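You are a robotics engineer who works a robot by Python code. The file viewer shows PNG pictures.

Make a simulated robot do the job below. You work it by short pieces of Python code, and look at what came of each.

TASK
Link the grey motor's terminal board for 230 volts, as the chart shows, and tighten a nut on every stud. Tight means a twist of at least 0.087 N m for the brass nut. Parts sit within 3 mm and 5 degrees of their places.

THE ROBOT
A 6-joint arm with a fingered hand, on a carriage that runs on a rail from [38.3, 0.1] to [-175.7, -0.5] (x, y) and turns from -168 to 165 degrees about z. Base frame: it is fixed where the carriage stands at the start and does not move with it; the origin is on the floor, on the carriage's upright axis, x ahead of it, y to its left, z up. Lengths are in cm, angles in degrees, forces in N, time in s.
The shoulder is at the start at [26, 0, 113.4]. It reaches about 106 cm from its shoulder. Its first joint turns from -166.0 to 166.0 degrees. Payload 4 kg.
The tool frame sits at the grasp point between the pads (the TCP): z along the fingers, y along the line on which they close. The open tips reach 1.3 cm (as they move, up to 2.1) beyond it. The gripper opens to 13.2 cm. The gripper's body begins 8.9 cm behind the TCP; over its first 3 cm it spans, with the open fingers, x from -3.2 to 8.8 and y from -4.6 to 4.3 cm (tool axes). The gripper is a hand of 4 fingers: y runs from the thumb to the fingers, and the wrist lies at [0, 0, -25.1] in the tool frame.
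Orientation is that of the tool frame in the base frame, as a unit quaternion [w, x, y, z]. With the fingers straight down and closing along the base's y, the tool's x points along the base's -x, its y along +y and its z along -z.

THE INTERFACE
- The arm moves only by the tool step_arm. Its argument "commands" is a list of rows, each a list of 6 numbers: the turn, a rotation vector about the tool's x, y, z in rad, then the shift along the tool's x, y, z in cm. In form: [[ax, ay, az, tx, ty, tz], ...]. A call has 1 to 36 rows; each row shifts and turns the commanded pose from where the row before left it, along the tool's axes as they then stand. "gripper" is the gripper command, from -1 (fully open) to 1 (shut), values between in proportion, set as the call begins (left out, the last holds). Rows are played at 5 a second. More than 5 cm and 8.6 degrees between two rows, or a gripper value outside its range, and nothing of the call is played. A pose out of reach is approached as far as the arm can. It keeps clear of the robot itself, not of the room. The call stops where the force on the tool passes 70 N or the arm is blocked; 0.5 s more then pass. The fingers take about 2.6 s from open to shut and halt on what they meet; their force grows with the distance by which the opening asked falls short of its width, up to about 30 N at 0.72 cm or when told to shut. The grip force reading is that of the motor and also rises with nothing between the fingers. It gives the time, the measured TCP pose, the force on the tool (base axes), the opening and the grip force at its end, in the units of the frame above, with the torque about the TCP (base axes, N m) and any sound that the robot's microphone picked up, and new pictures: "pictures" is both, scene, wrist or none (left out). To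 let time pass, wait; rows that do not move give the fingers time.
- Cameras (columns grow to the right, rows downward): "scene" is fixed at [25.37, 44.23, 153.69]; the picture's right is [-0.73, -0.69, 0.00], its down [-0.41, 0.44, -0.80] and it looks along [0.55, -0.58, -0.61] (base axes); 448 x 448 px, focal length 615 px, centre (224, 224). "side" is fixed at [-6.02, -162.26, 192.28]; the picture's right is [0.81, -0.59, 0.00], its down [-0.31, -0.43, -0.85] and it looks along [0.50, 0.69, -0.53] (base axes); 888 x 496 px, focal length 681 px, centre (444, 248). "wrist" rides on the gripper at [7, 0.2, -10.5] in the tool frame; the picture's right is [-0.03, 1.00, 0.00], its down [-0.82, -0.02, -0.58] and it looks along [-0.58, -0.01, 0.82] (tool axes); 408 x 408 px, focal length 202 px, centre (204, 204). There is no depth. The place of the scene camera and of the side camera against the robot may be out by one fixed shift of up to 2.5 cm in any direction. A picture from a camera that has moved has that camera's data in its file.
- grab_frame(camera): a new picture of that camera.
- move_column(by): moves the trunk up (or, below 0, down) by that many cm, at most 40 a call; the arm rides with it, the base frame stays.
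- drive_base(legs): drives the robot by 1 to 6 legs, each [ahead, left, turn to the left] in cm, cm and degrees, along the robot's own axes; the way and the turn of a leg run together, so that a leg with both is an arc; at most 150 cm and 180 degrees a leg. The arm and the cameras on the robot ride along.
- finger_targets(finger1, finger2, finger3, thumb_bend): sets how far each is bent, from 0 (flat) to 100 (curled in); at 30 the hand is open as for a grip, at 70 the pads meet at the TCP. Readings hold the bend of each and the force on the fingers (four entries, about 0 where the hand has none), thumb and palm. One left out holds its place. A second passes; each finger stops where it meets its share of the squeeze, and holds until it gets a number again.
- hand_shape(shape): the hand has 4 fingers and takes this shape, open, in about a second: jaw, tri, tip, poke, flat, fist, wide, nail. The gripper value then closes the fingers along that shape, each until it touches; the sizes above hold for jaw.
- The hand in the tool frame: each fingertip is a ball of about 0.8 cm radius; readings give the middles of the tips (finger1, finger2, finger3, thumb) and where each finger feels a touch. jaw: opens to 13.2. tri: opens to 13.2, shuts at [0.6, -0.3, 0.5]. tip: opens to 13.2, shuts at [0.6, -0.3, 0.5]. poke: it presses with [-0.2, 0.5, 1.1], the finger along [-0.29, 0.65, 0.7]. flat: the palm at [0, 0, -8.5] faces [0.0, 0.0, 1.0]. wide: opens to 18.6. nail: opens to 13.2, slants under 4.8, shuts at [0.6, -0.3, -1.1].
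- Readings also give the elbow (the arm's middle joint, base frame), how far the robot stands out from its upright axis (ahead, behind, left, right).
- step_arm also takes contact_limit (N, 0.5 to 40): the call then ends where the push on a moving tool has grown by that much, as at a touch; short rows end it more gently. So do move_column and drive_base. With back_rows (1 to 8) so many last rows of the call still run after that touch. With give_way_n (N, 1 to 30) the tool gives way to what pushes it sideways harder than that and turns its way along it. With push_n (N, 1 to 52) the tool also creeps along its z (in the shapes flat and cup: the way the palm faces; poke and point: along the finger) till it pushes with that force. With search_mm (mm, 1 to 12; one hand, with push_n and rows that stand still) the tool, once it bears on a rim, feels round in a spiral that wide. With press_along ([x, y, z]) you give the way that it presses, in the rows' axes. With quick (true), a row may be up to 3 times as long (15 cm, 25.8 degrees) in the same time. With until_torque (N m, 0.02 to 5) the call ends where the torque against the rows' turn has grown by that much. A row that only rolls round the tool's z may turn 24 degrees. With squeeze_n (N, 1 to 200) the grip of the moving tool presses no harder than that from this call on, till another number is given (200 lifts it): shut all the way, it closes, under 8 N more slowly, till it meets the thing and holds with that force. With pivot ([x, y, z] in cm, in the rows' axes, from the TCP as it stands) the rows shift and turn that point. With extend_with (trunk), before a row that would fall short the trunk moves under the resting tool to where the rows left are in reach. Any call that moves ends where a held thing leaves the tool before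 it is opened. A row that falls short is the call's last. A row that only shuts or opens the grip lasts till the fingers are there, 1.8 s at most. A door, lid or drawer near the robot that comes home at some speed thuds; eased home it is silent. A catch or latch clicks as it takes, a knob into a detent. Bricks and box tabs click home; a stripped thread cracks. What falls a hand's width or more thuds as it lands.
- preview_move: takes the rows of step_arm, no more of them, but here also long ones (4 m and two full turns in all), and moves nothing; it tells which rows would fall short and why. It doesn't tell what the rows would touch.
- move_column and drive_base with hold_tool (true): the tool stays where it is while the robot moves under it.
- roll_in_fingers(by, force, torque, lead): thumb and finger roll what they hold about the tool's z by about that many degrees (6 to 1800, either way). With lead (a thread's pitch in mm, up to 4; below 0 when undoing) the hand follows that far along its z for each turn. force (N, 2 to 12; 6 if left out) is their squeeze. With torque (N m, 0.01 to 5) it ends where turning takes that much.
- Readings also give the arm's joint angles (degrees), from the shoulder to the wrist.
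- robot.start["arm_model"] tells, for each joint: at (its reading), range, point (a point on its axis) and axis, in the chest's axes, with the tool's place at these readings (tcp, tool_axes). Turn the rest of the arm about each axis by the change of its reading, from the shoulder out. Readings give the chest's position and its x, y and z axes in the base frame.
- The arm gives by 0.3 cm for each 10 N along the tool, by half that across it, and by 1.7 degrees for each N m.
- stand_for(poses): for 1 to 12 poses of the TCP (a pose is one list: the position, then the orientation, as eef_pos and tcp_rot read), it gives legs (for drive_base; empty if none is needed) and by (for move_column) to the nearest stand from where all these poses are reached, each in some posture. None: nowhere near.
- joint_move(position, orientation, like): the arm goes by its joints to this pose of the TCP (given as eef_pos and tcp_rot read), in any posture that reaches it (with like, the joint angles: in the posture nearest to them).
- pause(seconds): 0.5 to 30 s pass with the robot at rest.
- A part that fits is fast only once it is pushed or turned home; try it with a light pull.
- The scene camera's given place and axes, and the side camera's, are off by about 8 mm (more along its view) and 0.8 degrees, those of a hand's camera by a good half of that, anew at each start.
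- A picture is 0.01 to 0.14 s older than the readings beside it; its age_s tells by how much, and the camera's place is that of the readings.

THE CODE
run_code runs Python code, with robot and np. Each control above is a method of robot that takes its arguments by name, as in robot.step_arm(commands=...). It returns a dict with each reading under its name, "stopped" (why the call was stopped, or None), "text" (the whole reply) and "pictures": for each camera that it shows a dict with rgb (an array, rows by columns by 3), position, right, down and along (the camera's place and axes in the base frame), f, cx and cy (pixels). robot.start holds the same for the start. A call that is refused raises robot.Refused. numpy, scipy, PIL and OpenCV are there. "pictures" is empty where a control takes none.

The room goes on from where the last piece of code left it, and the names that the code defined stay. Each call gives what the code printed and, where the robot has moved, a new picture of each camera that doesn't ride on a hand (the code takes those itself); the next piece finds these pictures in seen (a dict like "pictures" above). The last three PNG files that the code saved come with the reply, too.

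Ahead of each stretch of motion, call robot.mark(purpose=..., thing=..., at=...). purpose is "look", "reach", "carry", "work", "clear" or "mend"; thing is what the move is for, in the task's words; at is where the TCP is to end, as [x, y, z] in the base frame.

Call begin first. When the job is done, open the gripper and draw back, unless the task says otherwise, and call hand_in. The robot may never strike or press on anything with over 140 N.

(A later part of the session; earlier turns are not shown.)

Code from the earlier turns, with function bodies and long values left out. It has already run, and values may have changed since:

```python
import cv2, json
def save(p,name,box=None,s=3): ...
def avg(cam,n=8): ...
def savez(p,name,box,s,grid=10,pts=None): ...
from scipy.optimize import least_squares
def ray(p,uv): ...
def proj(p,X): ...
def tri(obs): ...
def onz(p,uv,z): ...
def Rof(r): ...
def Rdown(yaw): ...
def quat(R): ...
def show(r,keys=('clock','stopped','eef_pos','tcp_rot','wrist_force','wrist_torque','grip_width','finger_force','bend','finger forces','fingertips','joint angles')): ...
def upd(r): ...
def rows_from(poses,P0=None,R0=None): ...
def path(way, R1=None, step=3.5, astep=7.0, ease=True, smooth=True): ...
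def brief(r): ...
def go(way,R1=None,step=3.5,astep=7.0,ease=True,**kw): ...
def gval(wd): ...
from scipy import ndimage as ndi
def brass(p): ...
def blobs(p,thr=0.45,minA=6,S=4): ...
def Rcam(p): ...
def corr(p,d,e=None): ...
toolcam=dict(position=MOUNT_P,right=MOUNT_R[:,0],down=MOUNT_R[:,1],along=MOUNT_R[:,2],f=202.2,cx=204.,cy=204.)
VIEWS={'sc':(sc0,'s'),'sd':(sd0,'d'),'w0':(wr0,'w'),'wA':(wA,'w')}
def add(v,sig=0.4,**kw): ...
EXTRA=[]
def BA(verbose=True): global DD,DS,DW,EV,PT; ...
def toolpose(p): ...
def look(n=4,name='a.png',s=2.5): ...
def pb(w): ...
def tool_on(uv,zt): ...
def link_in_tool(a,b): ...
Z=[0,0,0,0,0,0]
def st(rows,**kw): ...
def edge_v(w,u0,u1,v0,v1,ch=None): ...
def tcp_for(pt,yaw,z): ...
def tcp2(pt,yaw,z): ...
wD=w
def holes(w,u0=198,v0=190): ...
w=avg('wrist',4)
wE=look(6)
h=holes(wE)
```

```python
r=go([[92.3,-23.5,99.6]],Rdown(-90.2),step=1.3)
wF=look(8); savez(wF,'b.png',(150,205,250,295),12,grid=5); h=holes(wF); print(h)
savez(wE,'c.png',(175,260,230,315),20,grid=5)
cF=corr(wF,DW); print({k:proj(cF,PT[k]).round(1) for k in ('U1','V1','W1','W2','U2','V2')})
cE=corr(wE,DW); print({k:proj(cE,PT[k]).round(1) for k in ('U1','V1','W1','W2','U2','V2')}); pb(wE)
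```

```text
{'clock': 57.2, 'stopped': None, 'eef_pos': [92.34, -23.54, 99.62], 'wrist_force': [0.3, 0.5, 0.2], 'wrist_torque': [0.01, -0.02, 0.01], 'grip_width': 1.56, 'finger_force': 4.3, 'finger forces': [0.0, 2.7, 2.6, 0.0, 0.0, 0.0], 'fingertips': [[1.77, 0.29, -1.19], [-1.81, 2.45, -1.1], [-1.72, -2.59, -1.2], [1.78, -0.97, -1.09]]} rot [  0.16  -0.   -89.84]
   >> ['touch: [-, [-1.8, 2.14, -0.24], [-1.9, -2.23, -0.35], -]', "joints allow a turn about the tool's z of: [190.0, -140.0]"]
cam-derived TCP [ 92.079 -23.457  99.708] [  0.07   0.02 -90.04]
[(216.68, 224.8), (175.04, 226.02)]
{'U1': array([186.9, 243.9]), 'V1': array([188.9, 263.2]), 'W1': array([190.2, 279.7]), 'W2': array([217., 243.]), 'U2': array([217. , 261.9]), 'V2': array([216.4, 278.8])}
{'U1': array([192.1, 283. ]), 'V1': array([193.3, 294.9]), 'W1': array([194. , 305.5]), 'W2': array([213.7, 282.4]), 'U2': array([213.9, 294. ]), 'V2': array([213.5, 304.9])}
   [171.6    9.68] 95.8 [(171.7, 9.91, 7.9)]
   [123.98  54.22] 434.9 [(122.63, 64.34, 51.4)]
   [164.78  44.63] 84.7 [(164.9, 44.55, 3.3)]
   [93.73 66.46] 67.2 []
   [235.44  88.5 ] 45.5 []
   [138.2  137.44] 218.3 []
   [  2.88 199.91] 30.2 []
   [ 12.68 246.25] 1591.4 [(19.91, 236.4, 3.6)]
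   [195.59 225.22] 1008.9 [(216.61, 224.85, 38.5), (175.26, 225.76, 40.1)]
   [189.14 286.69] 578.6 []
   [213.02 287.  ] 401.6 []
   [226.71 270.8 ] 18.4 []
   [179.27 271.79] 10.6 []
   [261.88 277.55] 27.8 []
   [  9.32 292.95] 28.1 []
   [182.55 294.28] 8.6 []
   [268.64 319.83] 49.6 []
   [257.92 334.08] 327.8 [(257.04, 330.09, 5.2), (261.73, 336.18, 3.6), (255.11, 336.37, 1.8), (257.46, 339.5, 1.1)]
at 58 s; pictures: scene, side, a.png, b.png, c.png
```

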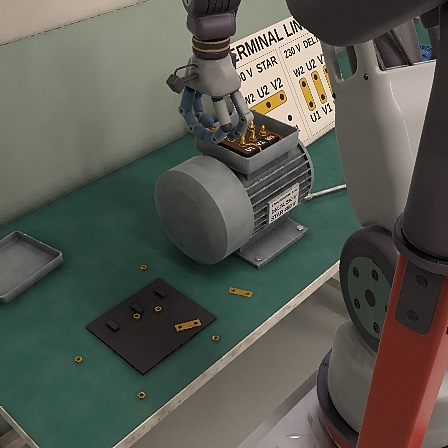

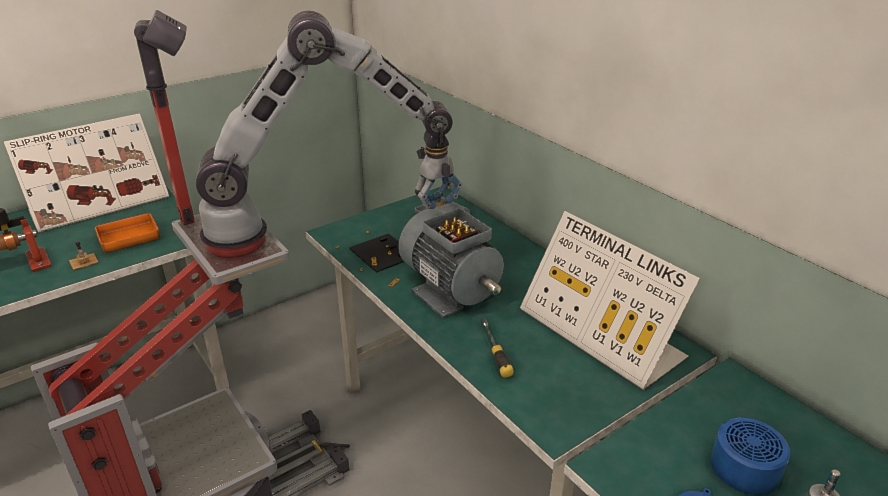

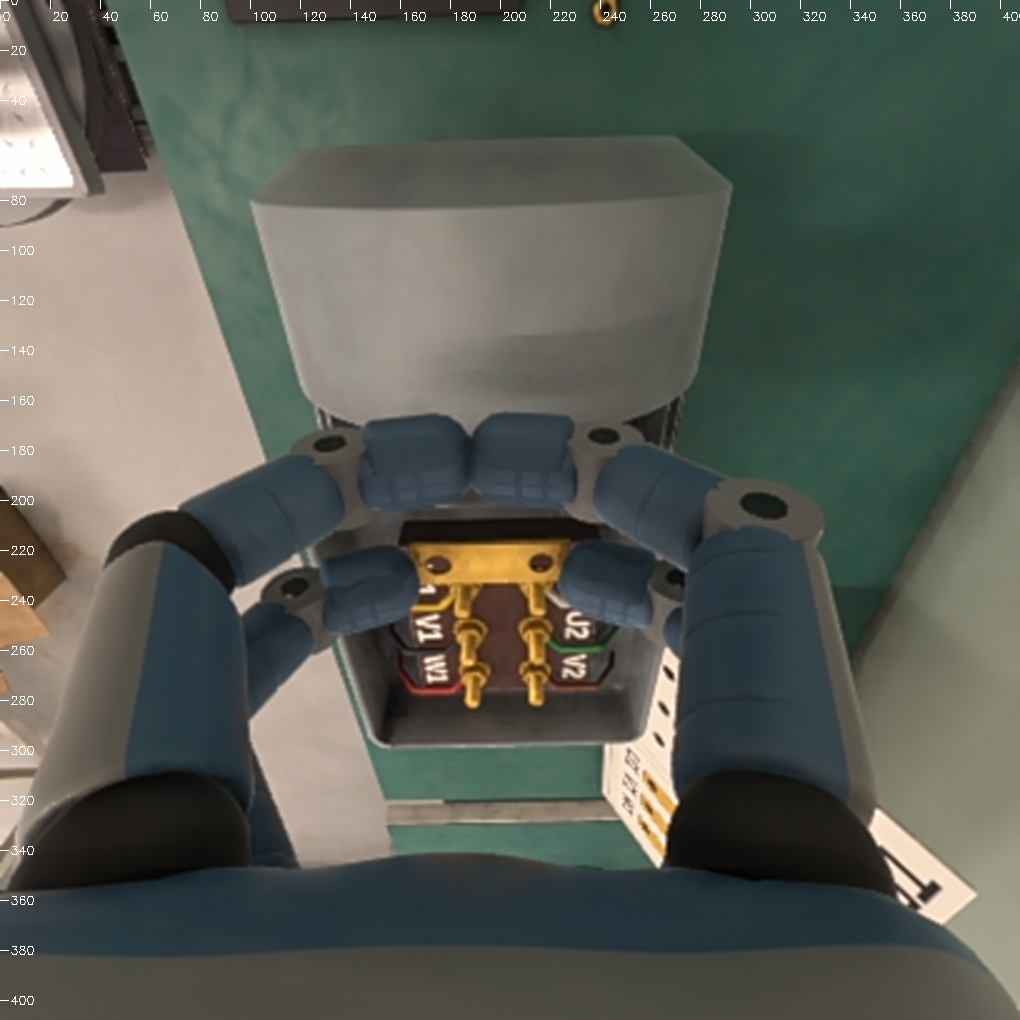

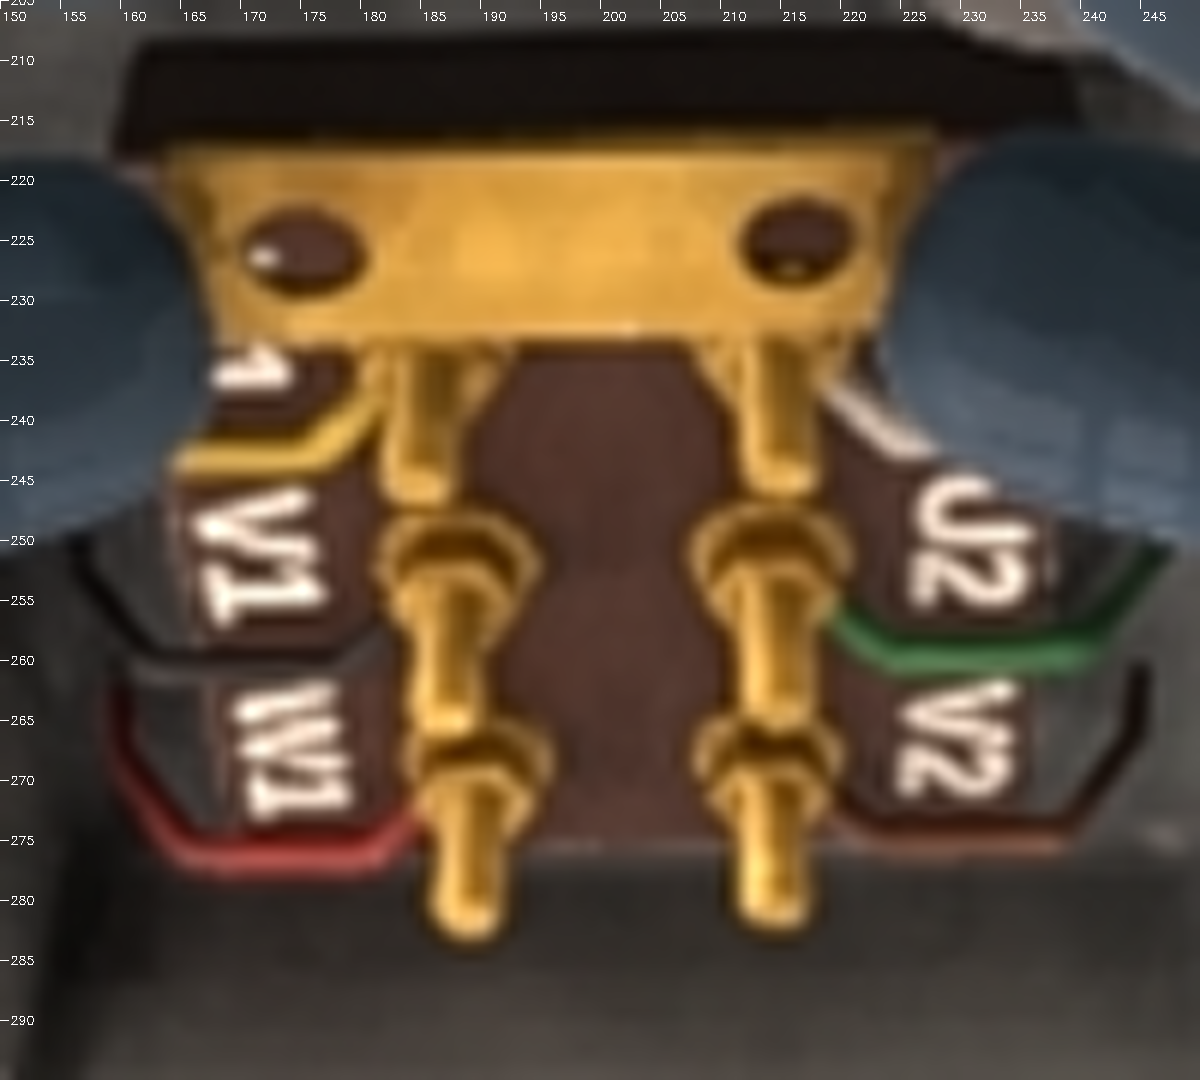

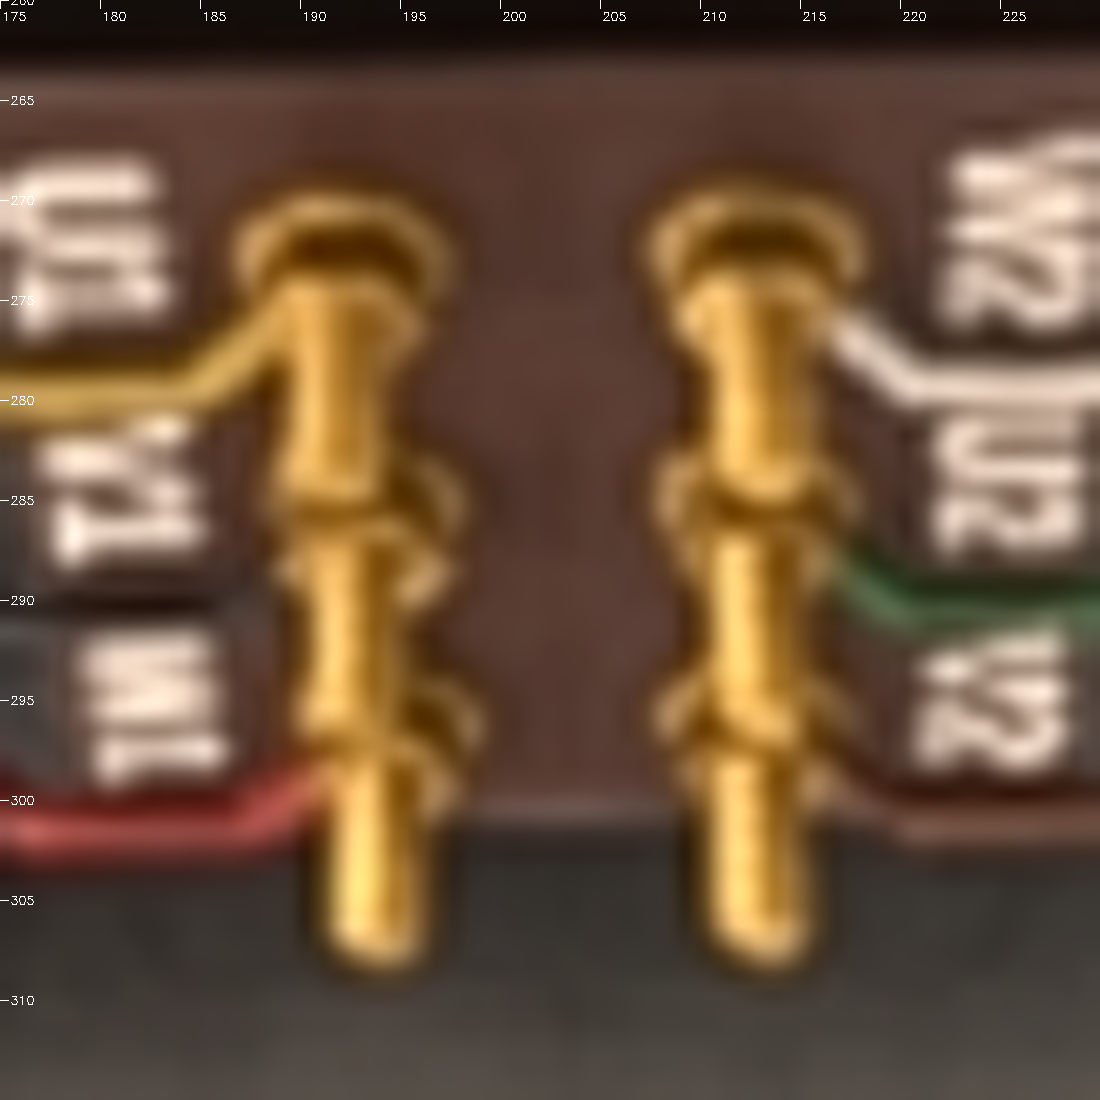

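```python
VIEWS['wE']=(wE,'w'); VIEWS['wF']=(wF,'w'); VIEWS['wD']=(wD,'w')
add('wF',0.3,U1=(184.8,245.3),W2=(215.1,244.6),V1=(186.9,264.7),U2=(214.8,264.0),W1=(188.8,281.3),V2=(214.5,280.6))
add('wE',0.35,U1=(191.7,283.7),W2=(213.2,283.4),V1=(192.6,295.8),U2=(213.2,295.6),W1=(193.9,306.5),V2=(213.2,306.2),N3=(171.65,9.8),N2=(164.85,44.6),N4=(93.73,66.46),N1=(235.44,88.5),L1=(138.2,137.5),L2=(123.9,54.6))
add('wD',0.4,N5=(163.0,52.6),N3=(183.6,243.5),N2=(171.1,272.0),N1=(275.4,298.3),L1=(131.8,329.5))
EXTRA.append(lambda pt:np.array([pt[k][2]-pt['V1'][2] for k in ('U1','W1','W2','U2','V2')])/0.02)
BA()
tc=corr(toolcam,DW); print(tc)
def in_tool(w,ev,X):
    c=corr(w,DW,ev); M=np.array([c['right'],c['down'],c['along']]).T; Mt=np.array([tc['right'],tc['down'],tc['along']]).T
    return tc['position']+Mt@(M.T@(np.array(X)-c['position']))
for k in ('U1','W2','V1','U2','W1','V2'): print(k,in_tool(wF,EV['wF'],PT[k]))
print(link_in_tool(*holes(wF)))
```

```text
cost 28.42524973246775 DW [ 0.5   -0.151 -0.272 -0.157 -0.018  0.344] DS [-0.564  0.758  1.93   0.033  0.195  0.276] DD [-0.491  0.54   1.04  -0.049  0.134  0.221]
 ev w0 [ 0.023  0.03   0.009  0.033 -0.033  0.031]
 ev wA [ 0.097  0.019  0.032 -0.003 -0.073 -0.005]
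 ev wB [-0.108 -0.071  0.027 -0.066  0.027 -0.017]
 ev w3 [-0.061 -0.068 -0.046 -0.003  0.035 -0.02 ]
 ev wC [-0.046 -0.05   0.051 -0.036  0.026  0.023]
 ev wE [-0.023  0.065  0.043  0.051 -0.003 -0.051]
 ev wF [ 0.03   0.009 -0.024  0.016 -0.012  0.014]
 ev wD [ 0.084  0.06  -0.016 -0.006 -0.029 -0.013]
  K3a [82.698 16.325 74.168]
  K3b [85.463 16.583 74.17 ]
  L1 [ 80.11  -18.064  74.017]
  L2 [80.838 -5.415 74.689]
  L3 [83.326 15.795 74.023]
  L3a [82.045 16.362 74.168]
  L3b [84.577 15.262 74.164]
  M1 [78.786  6.626 74.265]
  M2 [93.658  6.558 74.255]
  M3 [ 93.798 -10.478  74.255]
  M4 [ 78.764 -10.345  74.244]
  N1 [ 98.012 -10.402  74.315]
  N2 [87.227 -4.427 74.928]
  N3 [88.68  -0.733 74.928]
  N4 [75.619 -6.743 74.321]
  N5 [88.709 11.657 74.325]
  N6 [75.924  9.352 74.319]
  U1 [ 90.696 -30.076  97.274]
  U2 [ 93.476 -32.856  97.273]
  V1 [ 90.67  -32.87   97.272]
  V2 [ 93.454 -35.657  97.27 ]
  W1 [ 90.656 -35.692  97.269]
  W2 [ 93.487 -30.084  97.268]
big []
tips [[-1.5, 1.4], [2.1, 1.5], [-1.6, 0.8], [1.6, 0.5], [1.1, -0.2], [-0.2, -0.1], [0.3, -1.9], [0.1, -2.2]]
{'position': array([  7.269,   0.706, -10.634]), 'right': array([-0.028,  1.   , -0.002]), 'down': array([-0.815, -0.024, -0.58 ]), 'along': array([-0.579, -0.014,  0.815]), 'f': 202.2, 'cx': 204.0, 'cy': 204.0}
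U1 [-6.634 -1.419  2.402]
W2 [-6.64   1.373  2.411]
V1 [-9.428 -1.444  2.402]
U2 [-9.412  1.363  2.405]
W1 [-12.249  -1.456   2.403]
V2 [-12.213   1.342   2.407]
(array([-1.74 ,  1.332, -0.402]), array([-1.765, -1.468, -0.402]))
at 58 s; pictures: none, as the robot has not moved
```

```python
r=st([[0,0,0.001,-0.7,0.0,0.1],[0,0,0.001,-1.1,0.015,0.15],[0,0,0.001,-1.2,0.015,0.2],[0,0,0.001,-1.1,0.015,0.25],[0,0,0.001,-0.73,0.0,0.3]])
wG=look(8); savez(wG,'b.png',(160,190,235,270),14,grid=5); h=holes(wG); print(h)
```

```text
{'clock': 61.1, 'stopped': None, 'eef_pos': [92.35, -28.38, 98.68], 'wrist_force': [-0.2, -0.6, 0.0], 'wrist_torque': [0.0, 0.01, 0.0], 'grip_width': 1.56, 'finger_force': 4.0, 'finger forces': [0.0, 2.6, 2.5, 0.1, 0.0, 0.0], 'fingertips': [[1.77, 0.29, -1.19], [-1.81, 2.45, -1.1], [-1.72, -2.59, -1.2], [1.78, -0.97, -1.09]]} rot [  0.08   0.08 -90.4 ]
   >> ['touch: [-, [-1.85, 2.07, -0.22], [-1.93, -2.19, -0.32], -]', "joints allow a turn about the tool's z of: [200.0, -140.0]"]
cam-derived TCP [ 92.233 -28.407  98.736] [  0.09  -0.05 -90.69]
Traceback (most recent call last):
  File "code33", line 3, in <module>
    wG=look(8); savez(wG,'b.png',(160,190,235,270),14,grid=5); h=holes(wG); print(h)
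                                                                 ~~~~~^^^^
  File "code29", line 4, in holes
    b=max(bs,key=lambda b:b[1]); hs=sorted(b[2],key=lambda h:-h[2])[:2]; return sorted([(float(h[0]),float(h[1])) for h in hs],key=lambda h:h[1])
ValueError: max() iterable argument is empty
at 62 s; pictures: scene, side, a.png, b.png
```

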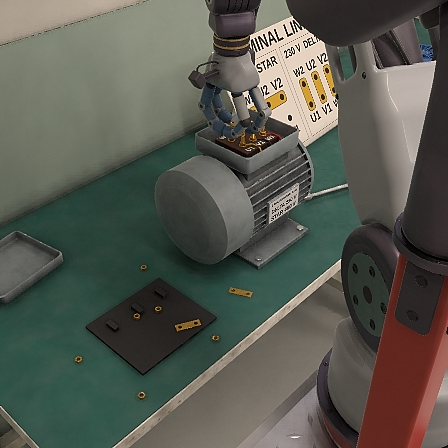

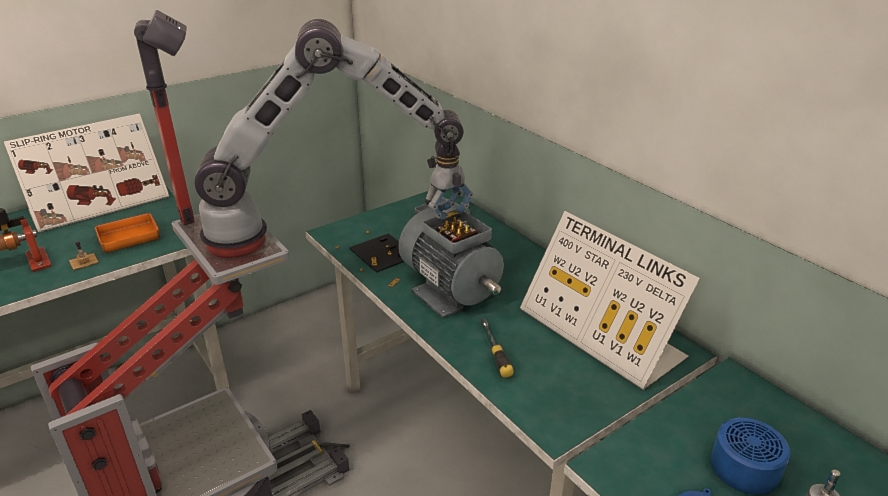

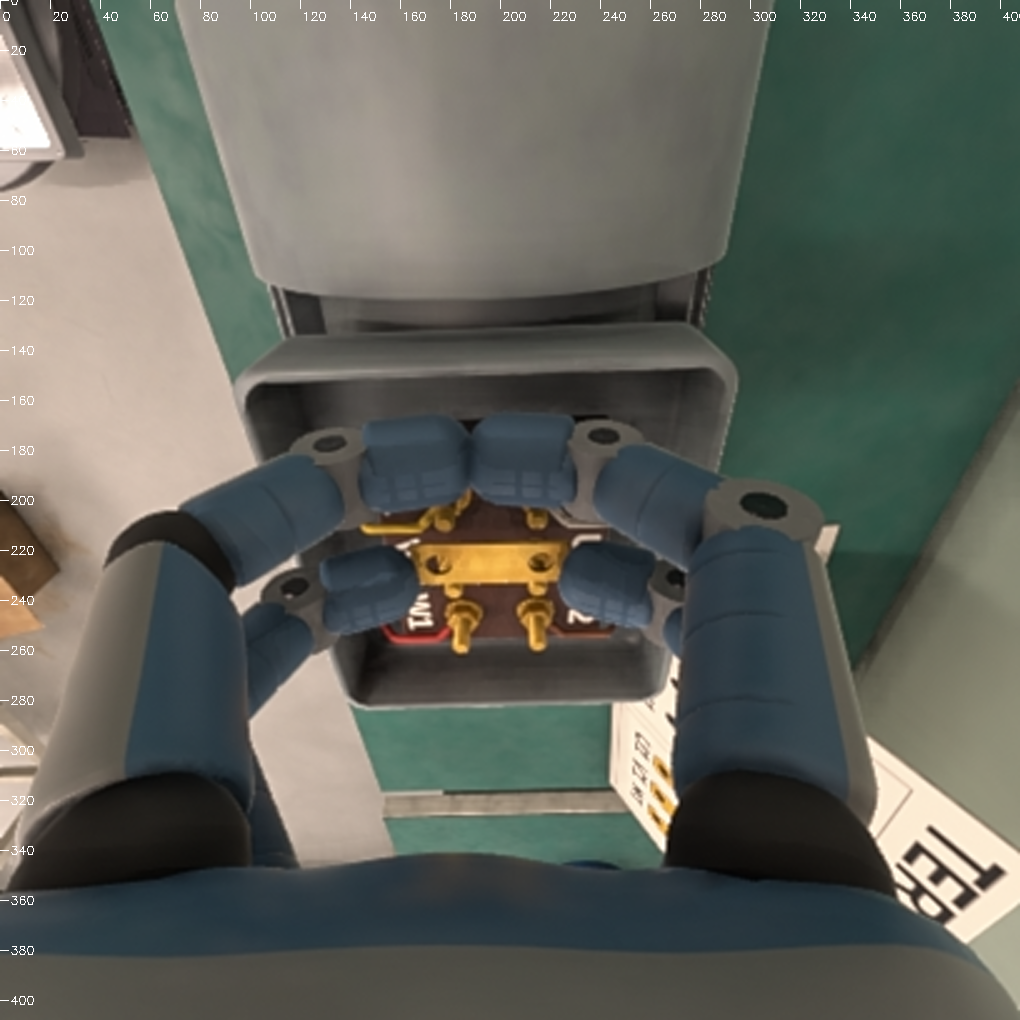

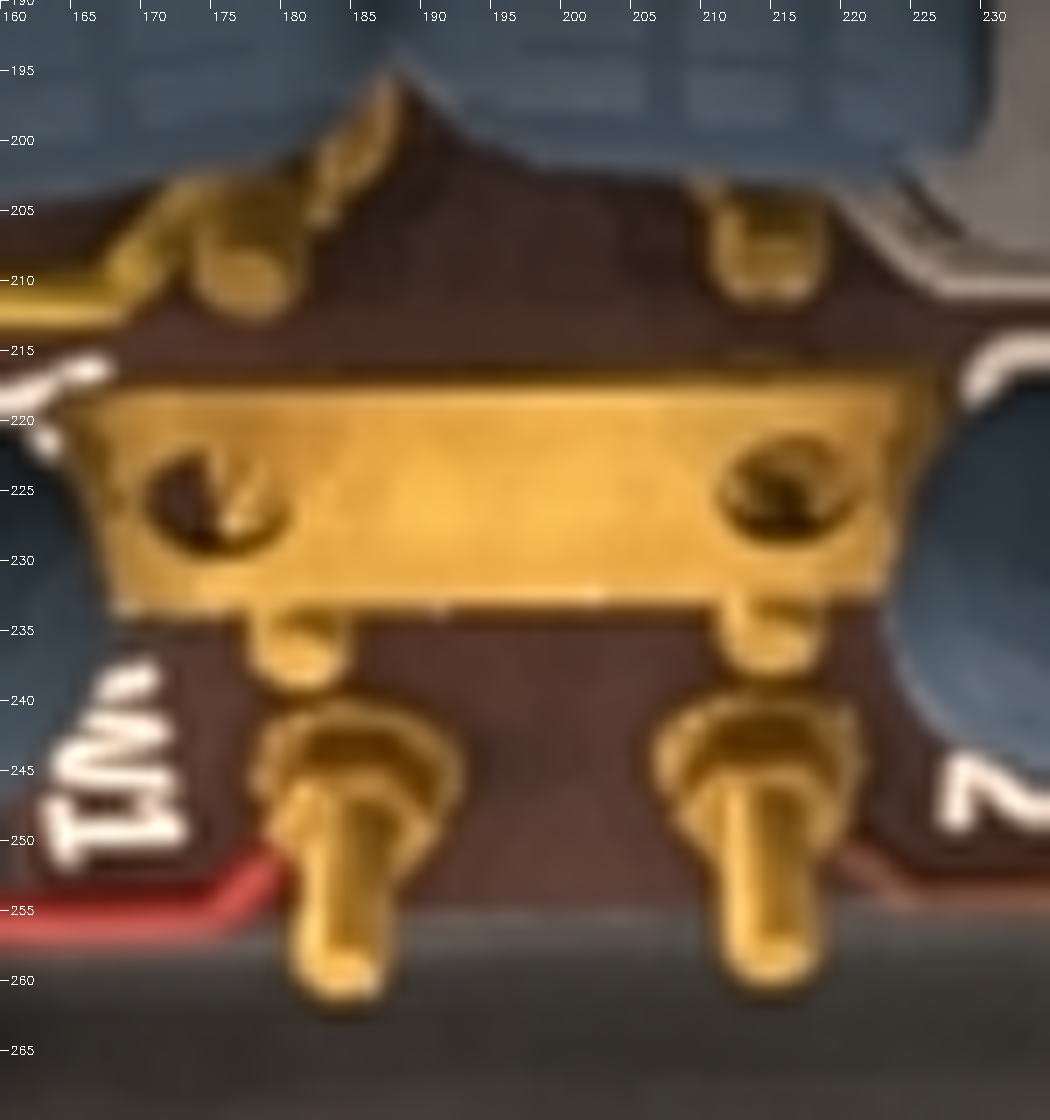

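```python
VIEWS['wG']=(wG,'w')
add('wG',0.3,U1=(177.7,210.1),W2=(214.8,209.3),V1=(181.5,237.0),U2=(215.1,236.2),W1=(184.4,259.4),V2=(215.0,258.6))
BA(False); tc=corr(toolcam,DW); print(tc['position'],DW,EV['wG'])
for k in ('U1','W2','V1','U2','W1','V2'): print(k,PT[k],in_tool(wG,EV['wG'],PT[k]))
print('studs by pitch',link_in_tool((214.8,209.3),(177.7,210.1)))
for h in ([(216.68,224.8),(175.04,226.02)],[(216.61,224.85),(175.26,225.76)],[(216.49,225.04),(174.95,225.95)],[(216.5,225.1),(175.3,226.1)]): print(link_in_tool(*h))
def raw_holes(w,seeds):
    a=cv2.resize(np.asarray(w['rgb'],np.float32),None,fx=8,fy=8,interpolation=cv2.INTER_CUBIC); g=a[...,0]-a[...,2]; out=[]
    for s in seeds:
        x,y=int(s[0]*8),int(s[1]*8); sub=g[y-70:y+70,x-70:x+70]; thr=(sub[70,70]+np.percentile(sub,80))/2
        lab,n=ndi.label(sub<thr); m=lab==lab[70,70]; yy,xx=np.nonzero(m); out.append(((x-70+xx.mean()+.5)/8,(y-70+yy.mean()+.5)/8,(xx.max()-xx.min()+1)/8,(yy.max()-yy.min()+1)/8))
    return np.array(out)
print(raw_holes(wE,[(216.6,225),(175.2,226)]))
```

```text
[  7.274   0.71  -10.637] [ 0.504 -0.153 -0.277 -0.167 -0.031  0.346] [-0.017  0.065 -0.025  0.032  0.018  0.002]
U1 [ 90.704 -30.147  97.262] [-1.829 -1.49   1.444]
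W2 [ 93.493 -30.178  97.255] [-1.827  1.3    1.455]
V1 [ 90.686 -32.952  97.26 ] [-4.633 -1.474  1.447]
U2 [ 93.488 -32.96   97.26 ] [-4.608  1.327  1.451]
W1 [ 90.663 -35.786  97.257] [-7.468 -1.463  1.451]
V2 [ 93.461 -35.773  97.258] [-7.421  1.334  1.453]
studs by pitch (array([-1.899,  1.296,  1.54 ]), array([-1.892, -1.504,  1.54 ]))
(array([-1.737,  1.333, -0.407]), array([-1.762, -1.467, -0.407]))
(array([-1.813,  1.333, -0.325]), array([-1.811, -1.467, -0.325]))
(array([-1.781,  1.322, -0.38 ]), array([-1.779, -1.478, -0.38 ]))
(array([-1.856,  1.327, -0.301]), array([-1.863, -1.473, -0.301]))
[[216.73  224.83    9.875   7.25 ]
 [175.149 225.705  10.25    7.625]]
at 62 s; pictures: none, as the robot has not moved
```

```python
r=st([[0,0,0,-0.05,-0.03,0.7],[0,0,0,0,0,0.5],[0,0,0,0,0,0.25]])
w=avg('wrist',6); savez(w,'a.png',(160,190,235,270),14,grid=5); wH=w
```

```text
{'clock': 64.5, 'stopped': None, 'eef_pos': [92.25, -28.34, 97.29], 'wrist_force': [-0.6, 0.1, 1.0], 'wrist_torque': [0.02, 0.01, 0.02], 'grip_width': 1.56, 'finger_force': 4.2, 'finger forces': [0.0, 2.6, 2.7, 0.0, 0.1, 0.2], 'fingertips': [[1.77, 0.29, -1.19], [-1.81, 2.45, -1.1], [-1.72, -2.59, -1.2], [1.78, -0.97, -1.09]]} rot [  0.08   0.08 -90.4 ]
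   >> ['touch: [-, [-1.76, 2.09, -0.41], [-1.89, -2.16, -0.35], -]', "joints allow a turn about the tool's z of: [200.0, -140.0]"]
at 65 s; pictures: scene, side, a.png
```

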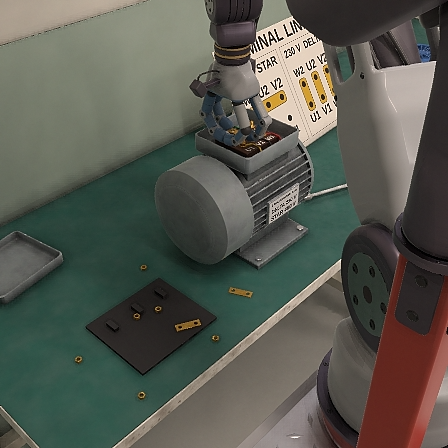

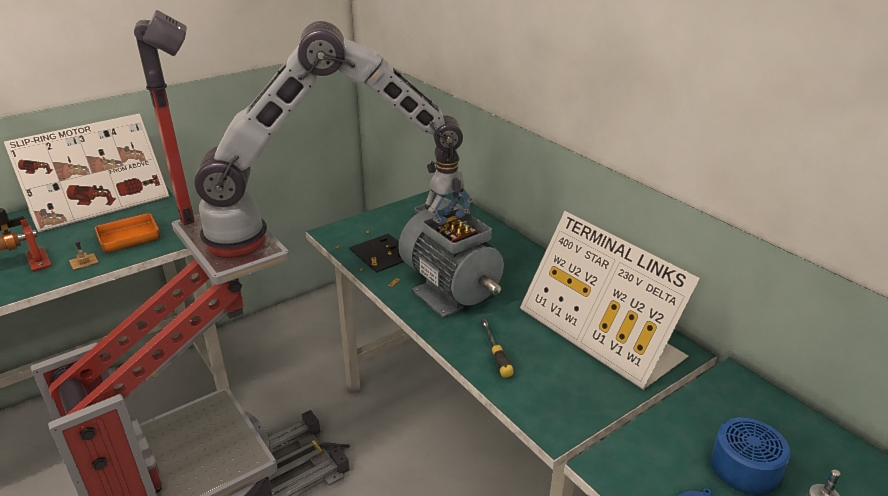

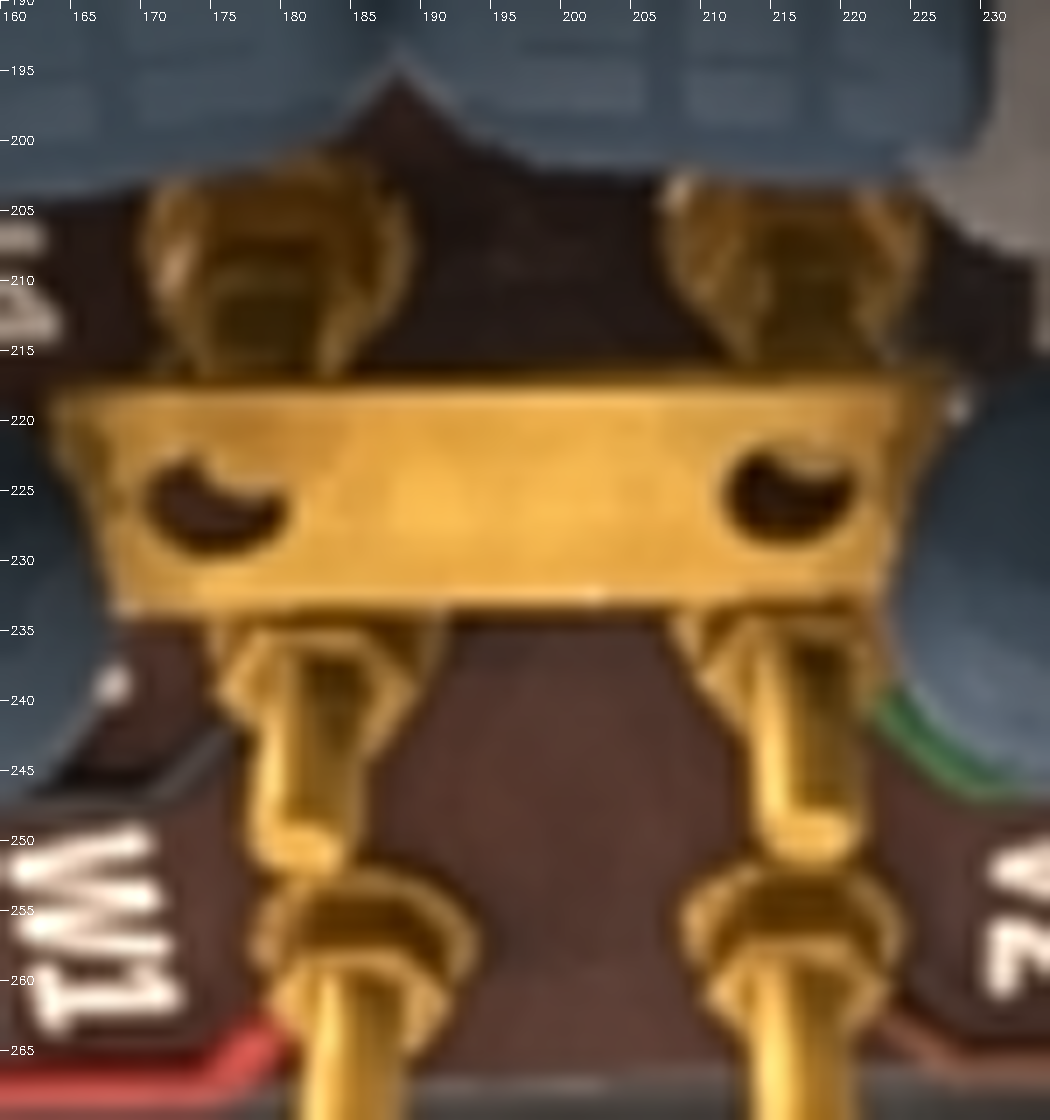

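```python
savez(wH,'a.png',(160,210,235,285),14,grid=5)
SN=('U1','V1','W1','W2','U2','V2')
# ideal stud grid fitted to the measured one
def fitgrid():
    G=np.array([[-1.4,2.8],[-1.4,0],[-1.4,-2.8],[1.4,2.8],[1.4,0],[1.4,-2.8]]); M=np.array([PT[k] for k in SN])
    f=lambda x:(G@np.array([[np.cos(x[2]),np.sin(x[2])],[-np.sin(x[2]),np.cos(x[2])]])+x[:2]-M[:,:2]).ravel()
    x=least_squares(f,[92,-33,0]).x; Q=f(x).reshape(-1,2)+M[:,:2]; print('grid',x[:2],np.degrees(x[2]))
    return {k:np.r_[q,M[:,2].mean()] for k,q in zip(SN,Q)}
ST=fitgrid()
def studs_in_tool(w,obs,sigp=0.15,verbose=True):
    def res(e):
        c=corr(w,DW,e); return np.concatenate([(proj(c,ST[k])-np.array(uv))/0.3 for k,uv in obs.items()]+[e/[sigp,sigp,sigp,.15,.15,.25]])
    s=least_squares(res,np.zeros(6)); out={k:in_tool(w,s.x,ST[k]) for k in SN}
    if verbose: print('e',s.x,'res',(s.fun[:2*len(obs)]*0.3).round(2))
    return out
o=studs_in_tool(wH,dict(U1=(177.7,222.6),W2=(218.1,221.4),V1=(181.2,250.6),U2=(218.0,249.7))); print(o)
print(raw_holes(wE,[(216.6,225),(175.2,226)]),link_in_tool((216.73,224.83),(175.15,225.7)))
```

```text
grid [ 92.083 -32.966] -0.3186077511238471
e [-0.098 -0.095  0.078  0.004  0.013 -0.007] res [-0.3   0.07  0.16  0.18  0.18 -0.13 -0.05 -0.12]
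{'U1': array([-1.753, -1.342, -0.077]), 'V1': array([-4.553, -1.329, -0.076]), 'W1': array([-7.353, -1.316, -0.074]), 'W2': array([-1.74 ,  1.458, -0.075]), 'U2': array([-4.54 ,  1.471, -0.074]), 'V2': array([-7.34 ,  1.484, -0.072])}
[[216.73  224.83    9.875   7.25 ]
 [175.149 225.705  10.25    7.625]] (array([-1.763,  1.338, -0.38 ]), array([-1.757, -1.462, -0.38 ]))
at 65 s; pictures: a.png
```

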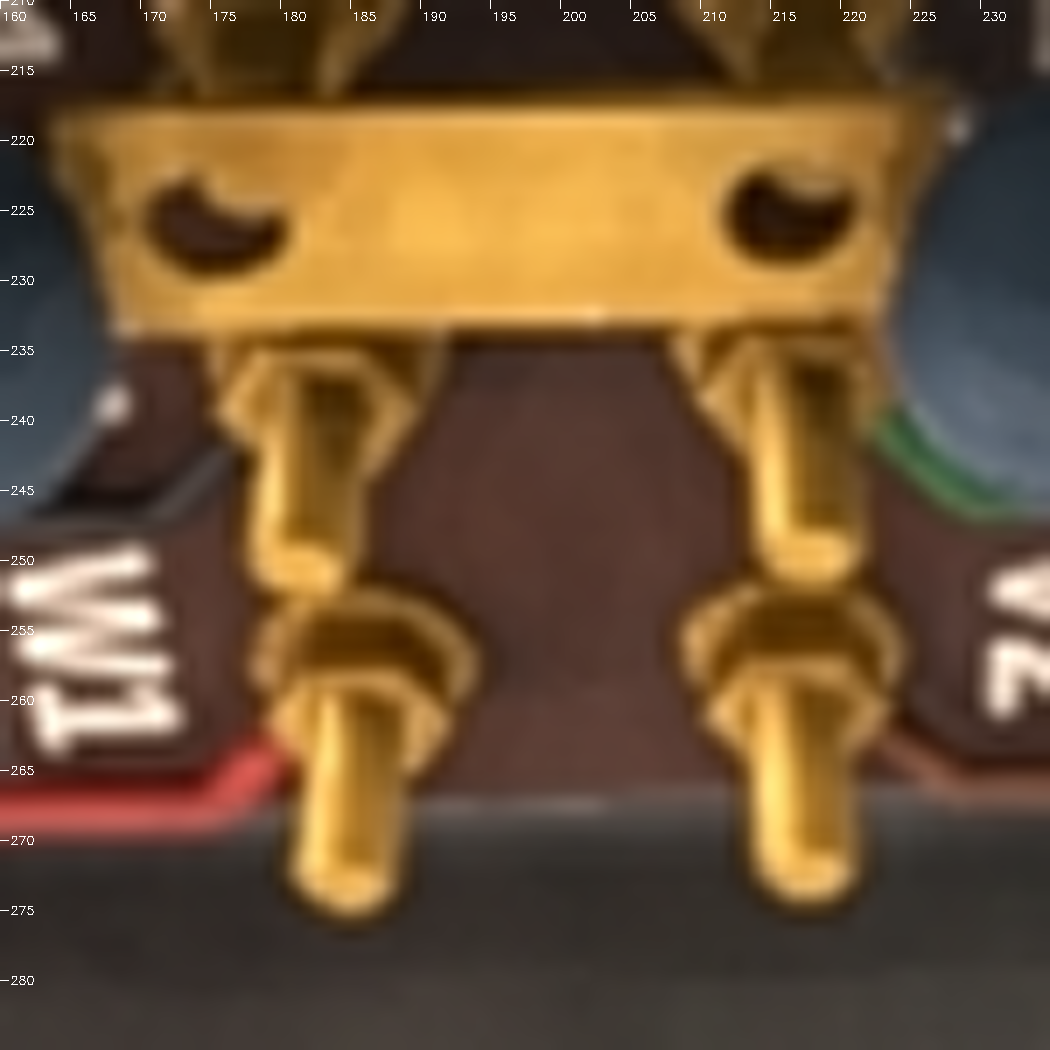

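```python
r=st([[0,0,0,0.01,0.12,0.03]])
w=avg('wrist',6); savez(w,'a.png',(160,210,235,285),14,grid=5); wI=w
```

```text
{'clock': 67.3, 'stopped': None, 'eef_pos': [92.42, -28.31, 97.21], 'wrist_force': [0.2, -0.7, -0.3], 'wrist_torque': [0.0, 0.0, -0.01], 'grip_width': 1.56, 'finger_force': 4.4, 'finger forces': [0.1, 2.7, 2.7, 0.1, 0.1, 0.1], 'fingertips': [[1.77, 0.29, -1.19], [-1.81, 2.45, -1.1], [-1.72, -2.59, -1.2], [1.78, -0.97, -1.09]]} rot [  0.08   0.08 -90.4 ]
   >> ['touch: [-, [-1.79, 2.1, -0.38], [-1.86, -2.23, -0.45], -]', "joints allow a turn about the tool's z of: [200.0, -140.0]"]
at 68 s; pictures: scene, side, a.png
```

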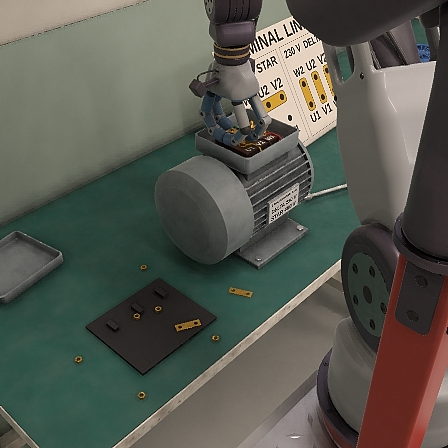

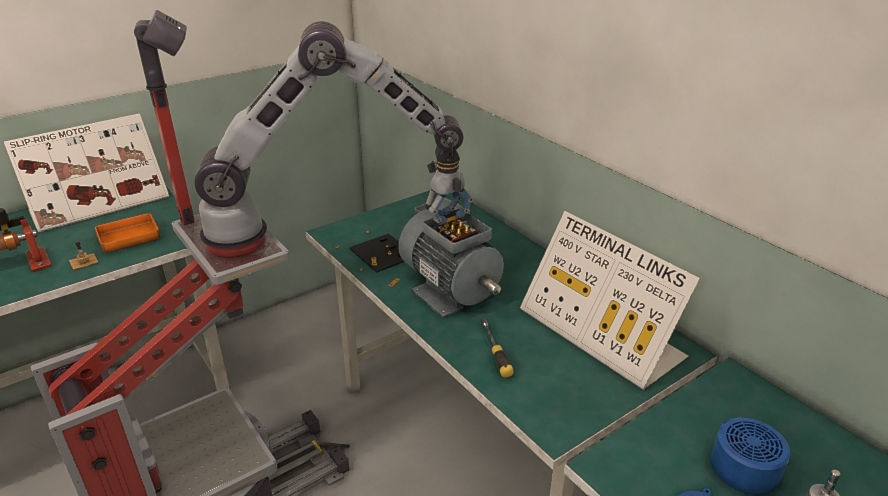

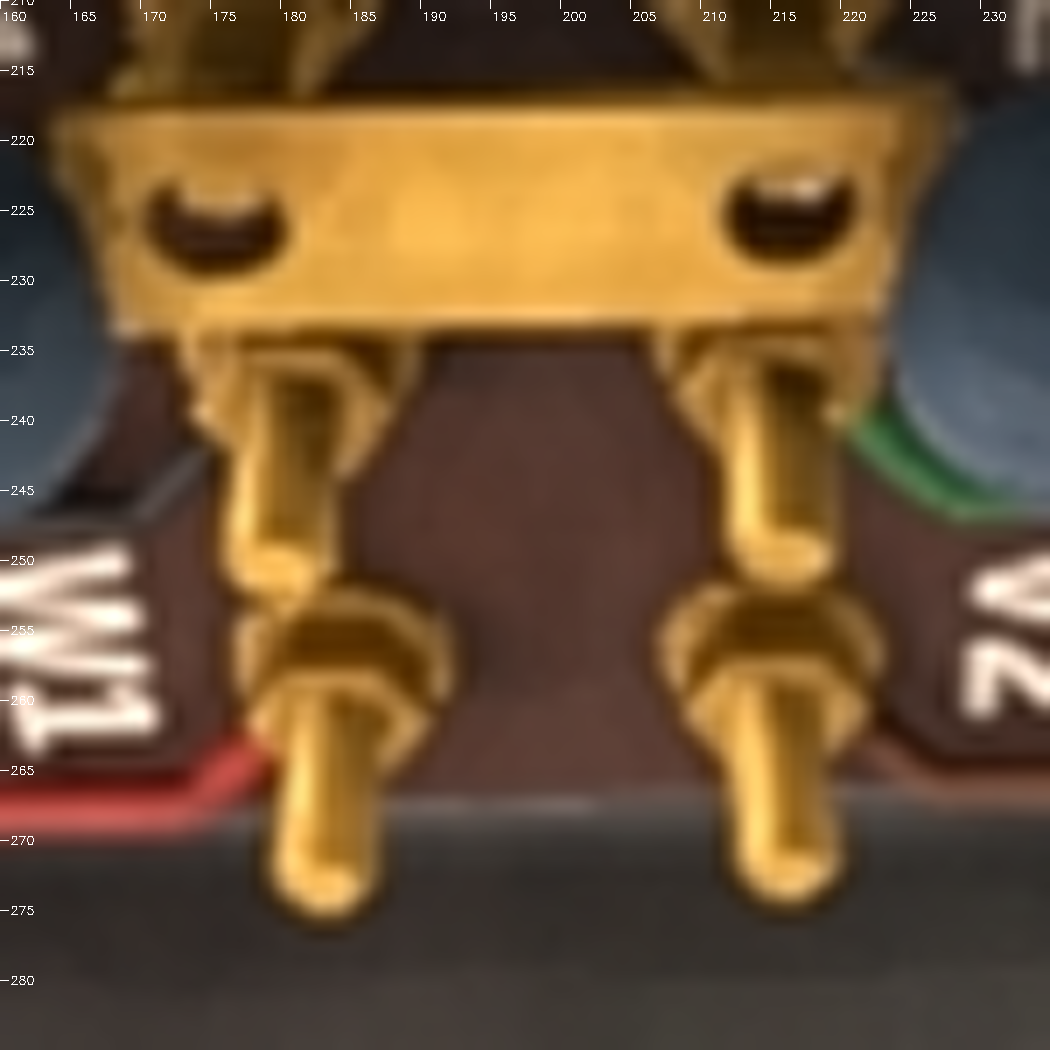

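```python
r=st([[0,0,0,0,0,0.1]]*3+[[0,0,0,0,0,0.13]]*3,contact_limit=1.5)
w=avg('wrist',6); savez(w,'a.png',(150,190,245,290),11,grid=5)
```

```text
{'clock': 70.9, 'stopped': "stopped in row 3: the force on the tool changed by as much as was asked; the commanded pose now lies on the row's line, as far along as the tool got", 'eef_pos': [92.42, -28.38, 97.09], 'wrist_force': [0.1, -1.1, 0.5], 'wrist_torque': [-0.03, 0.0, 0.01], 'grip_width': 1.56, 'finger_force': 4.0, 'finger forces': [0.1, 2.9, 2.8, 0.1, 0.1, 0.0], 'fingertips': [[1.77, 0.29, -1.19], [-1.81, 2.45, -1.1], [-1.77, -2.68, -1.01], [1.78, -0.97, -1.09]]} rot [  0.08   0.08 -90.4 ]
   >> ['touch: [-, [-1.83, 2.13, -0.43], [-1.8, -2.27, -0.37], -]', "joints allow a turn about the tool's z of: [200.0, -140.0]", "stopped in row 3: the force on the tool changed by as much as was asked; the commanded pose now lies on the row's line, as far along as the tool got"]
at 71 s; pictures: scene, side, a.png
```

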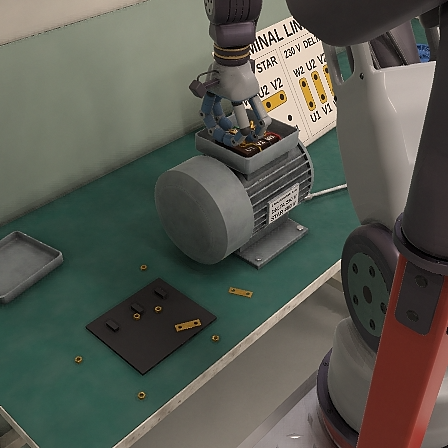

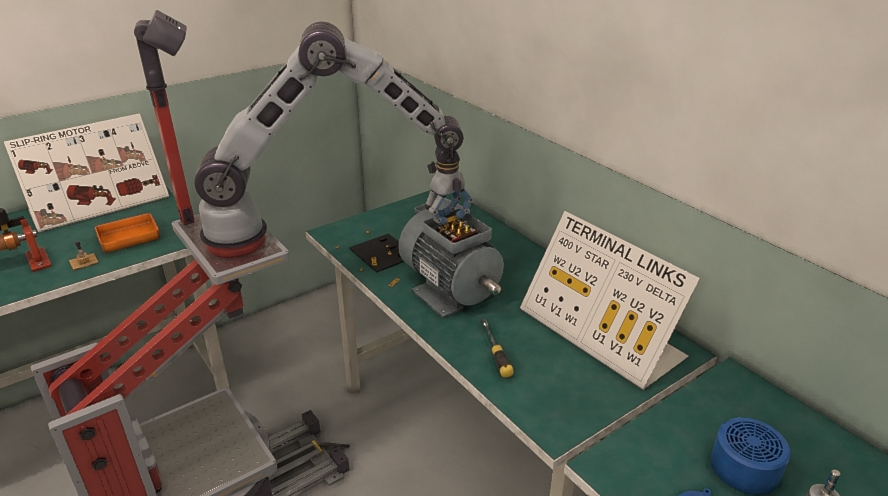

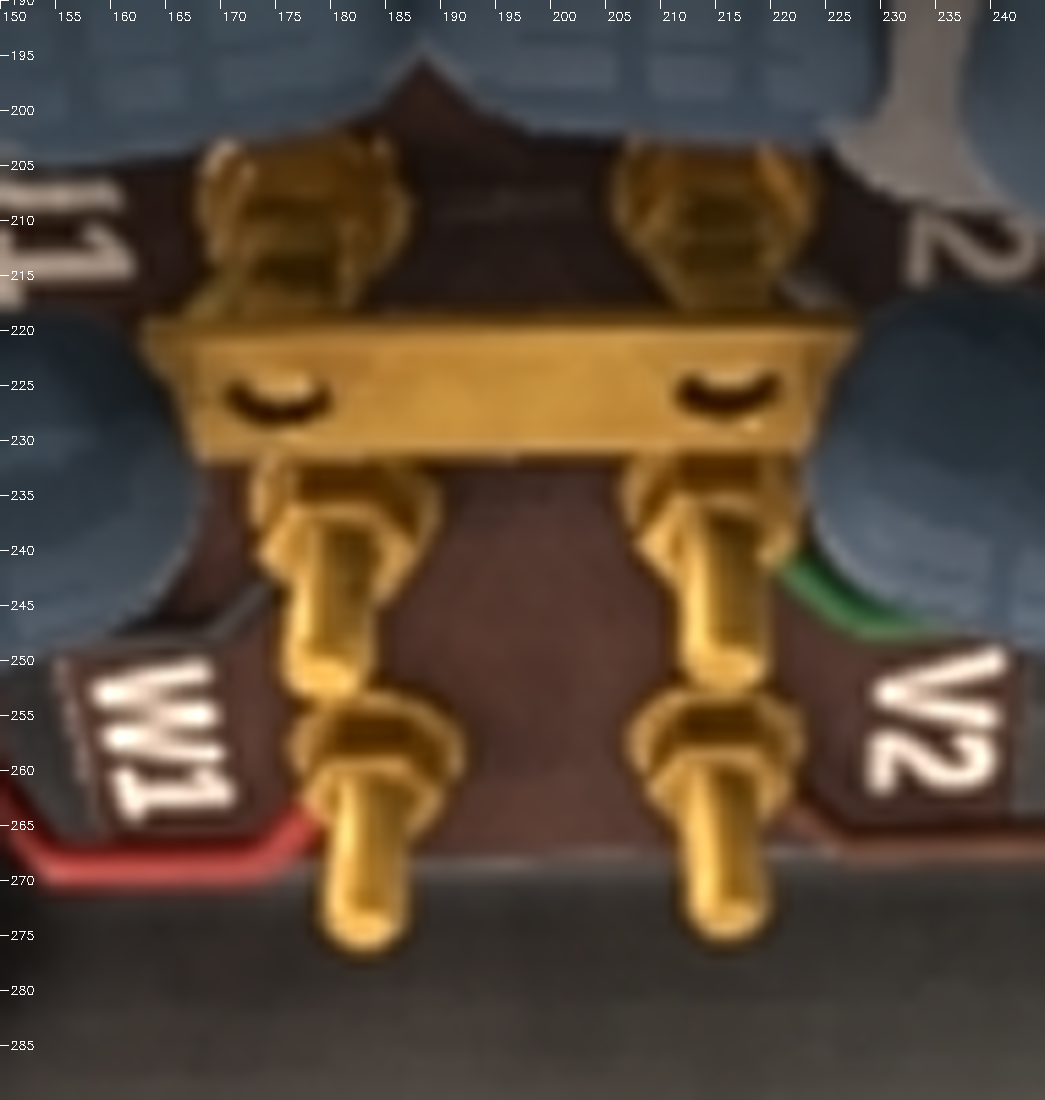

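```python
wJ=w
r=st([[0,0,0,0.1,0,0]])
w=avg('wrist',6); savez(w,'a.png',(150,190,245,290),11,grid=5)
```

```text
{'clock': 73.6, 'stopped': None, 'eef_pos': [92.51, -28.26, 97.11], 'wrist_force': [-0.3, 0.0, -0.4], 'wrist_torque': [0.01, 0.05, 0.0], 'grip_width': 1.56, 'finger_force': 3.8, 'finger forces': [0.0, 2.7, 3.0, 0.1, 0.0, 0.0], 'fingertips': [[1.77, 0.29, -1.19], [-1.81, 2.45, -1.1], [-1.77, -2.68, -1.01], [1.78, -0.97, -1.09]]} rot [  0.08   0.08 -90.4 ]
   >> ['touch: [-, [-1.8, 2.14, -0.39], [-1.79, -2.16, -0.43], -]', "joints allow a turn about the tool's z of: [200.0, -140.0]"]
at 74 s; pictures: scene, side, a.png
```

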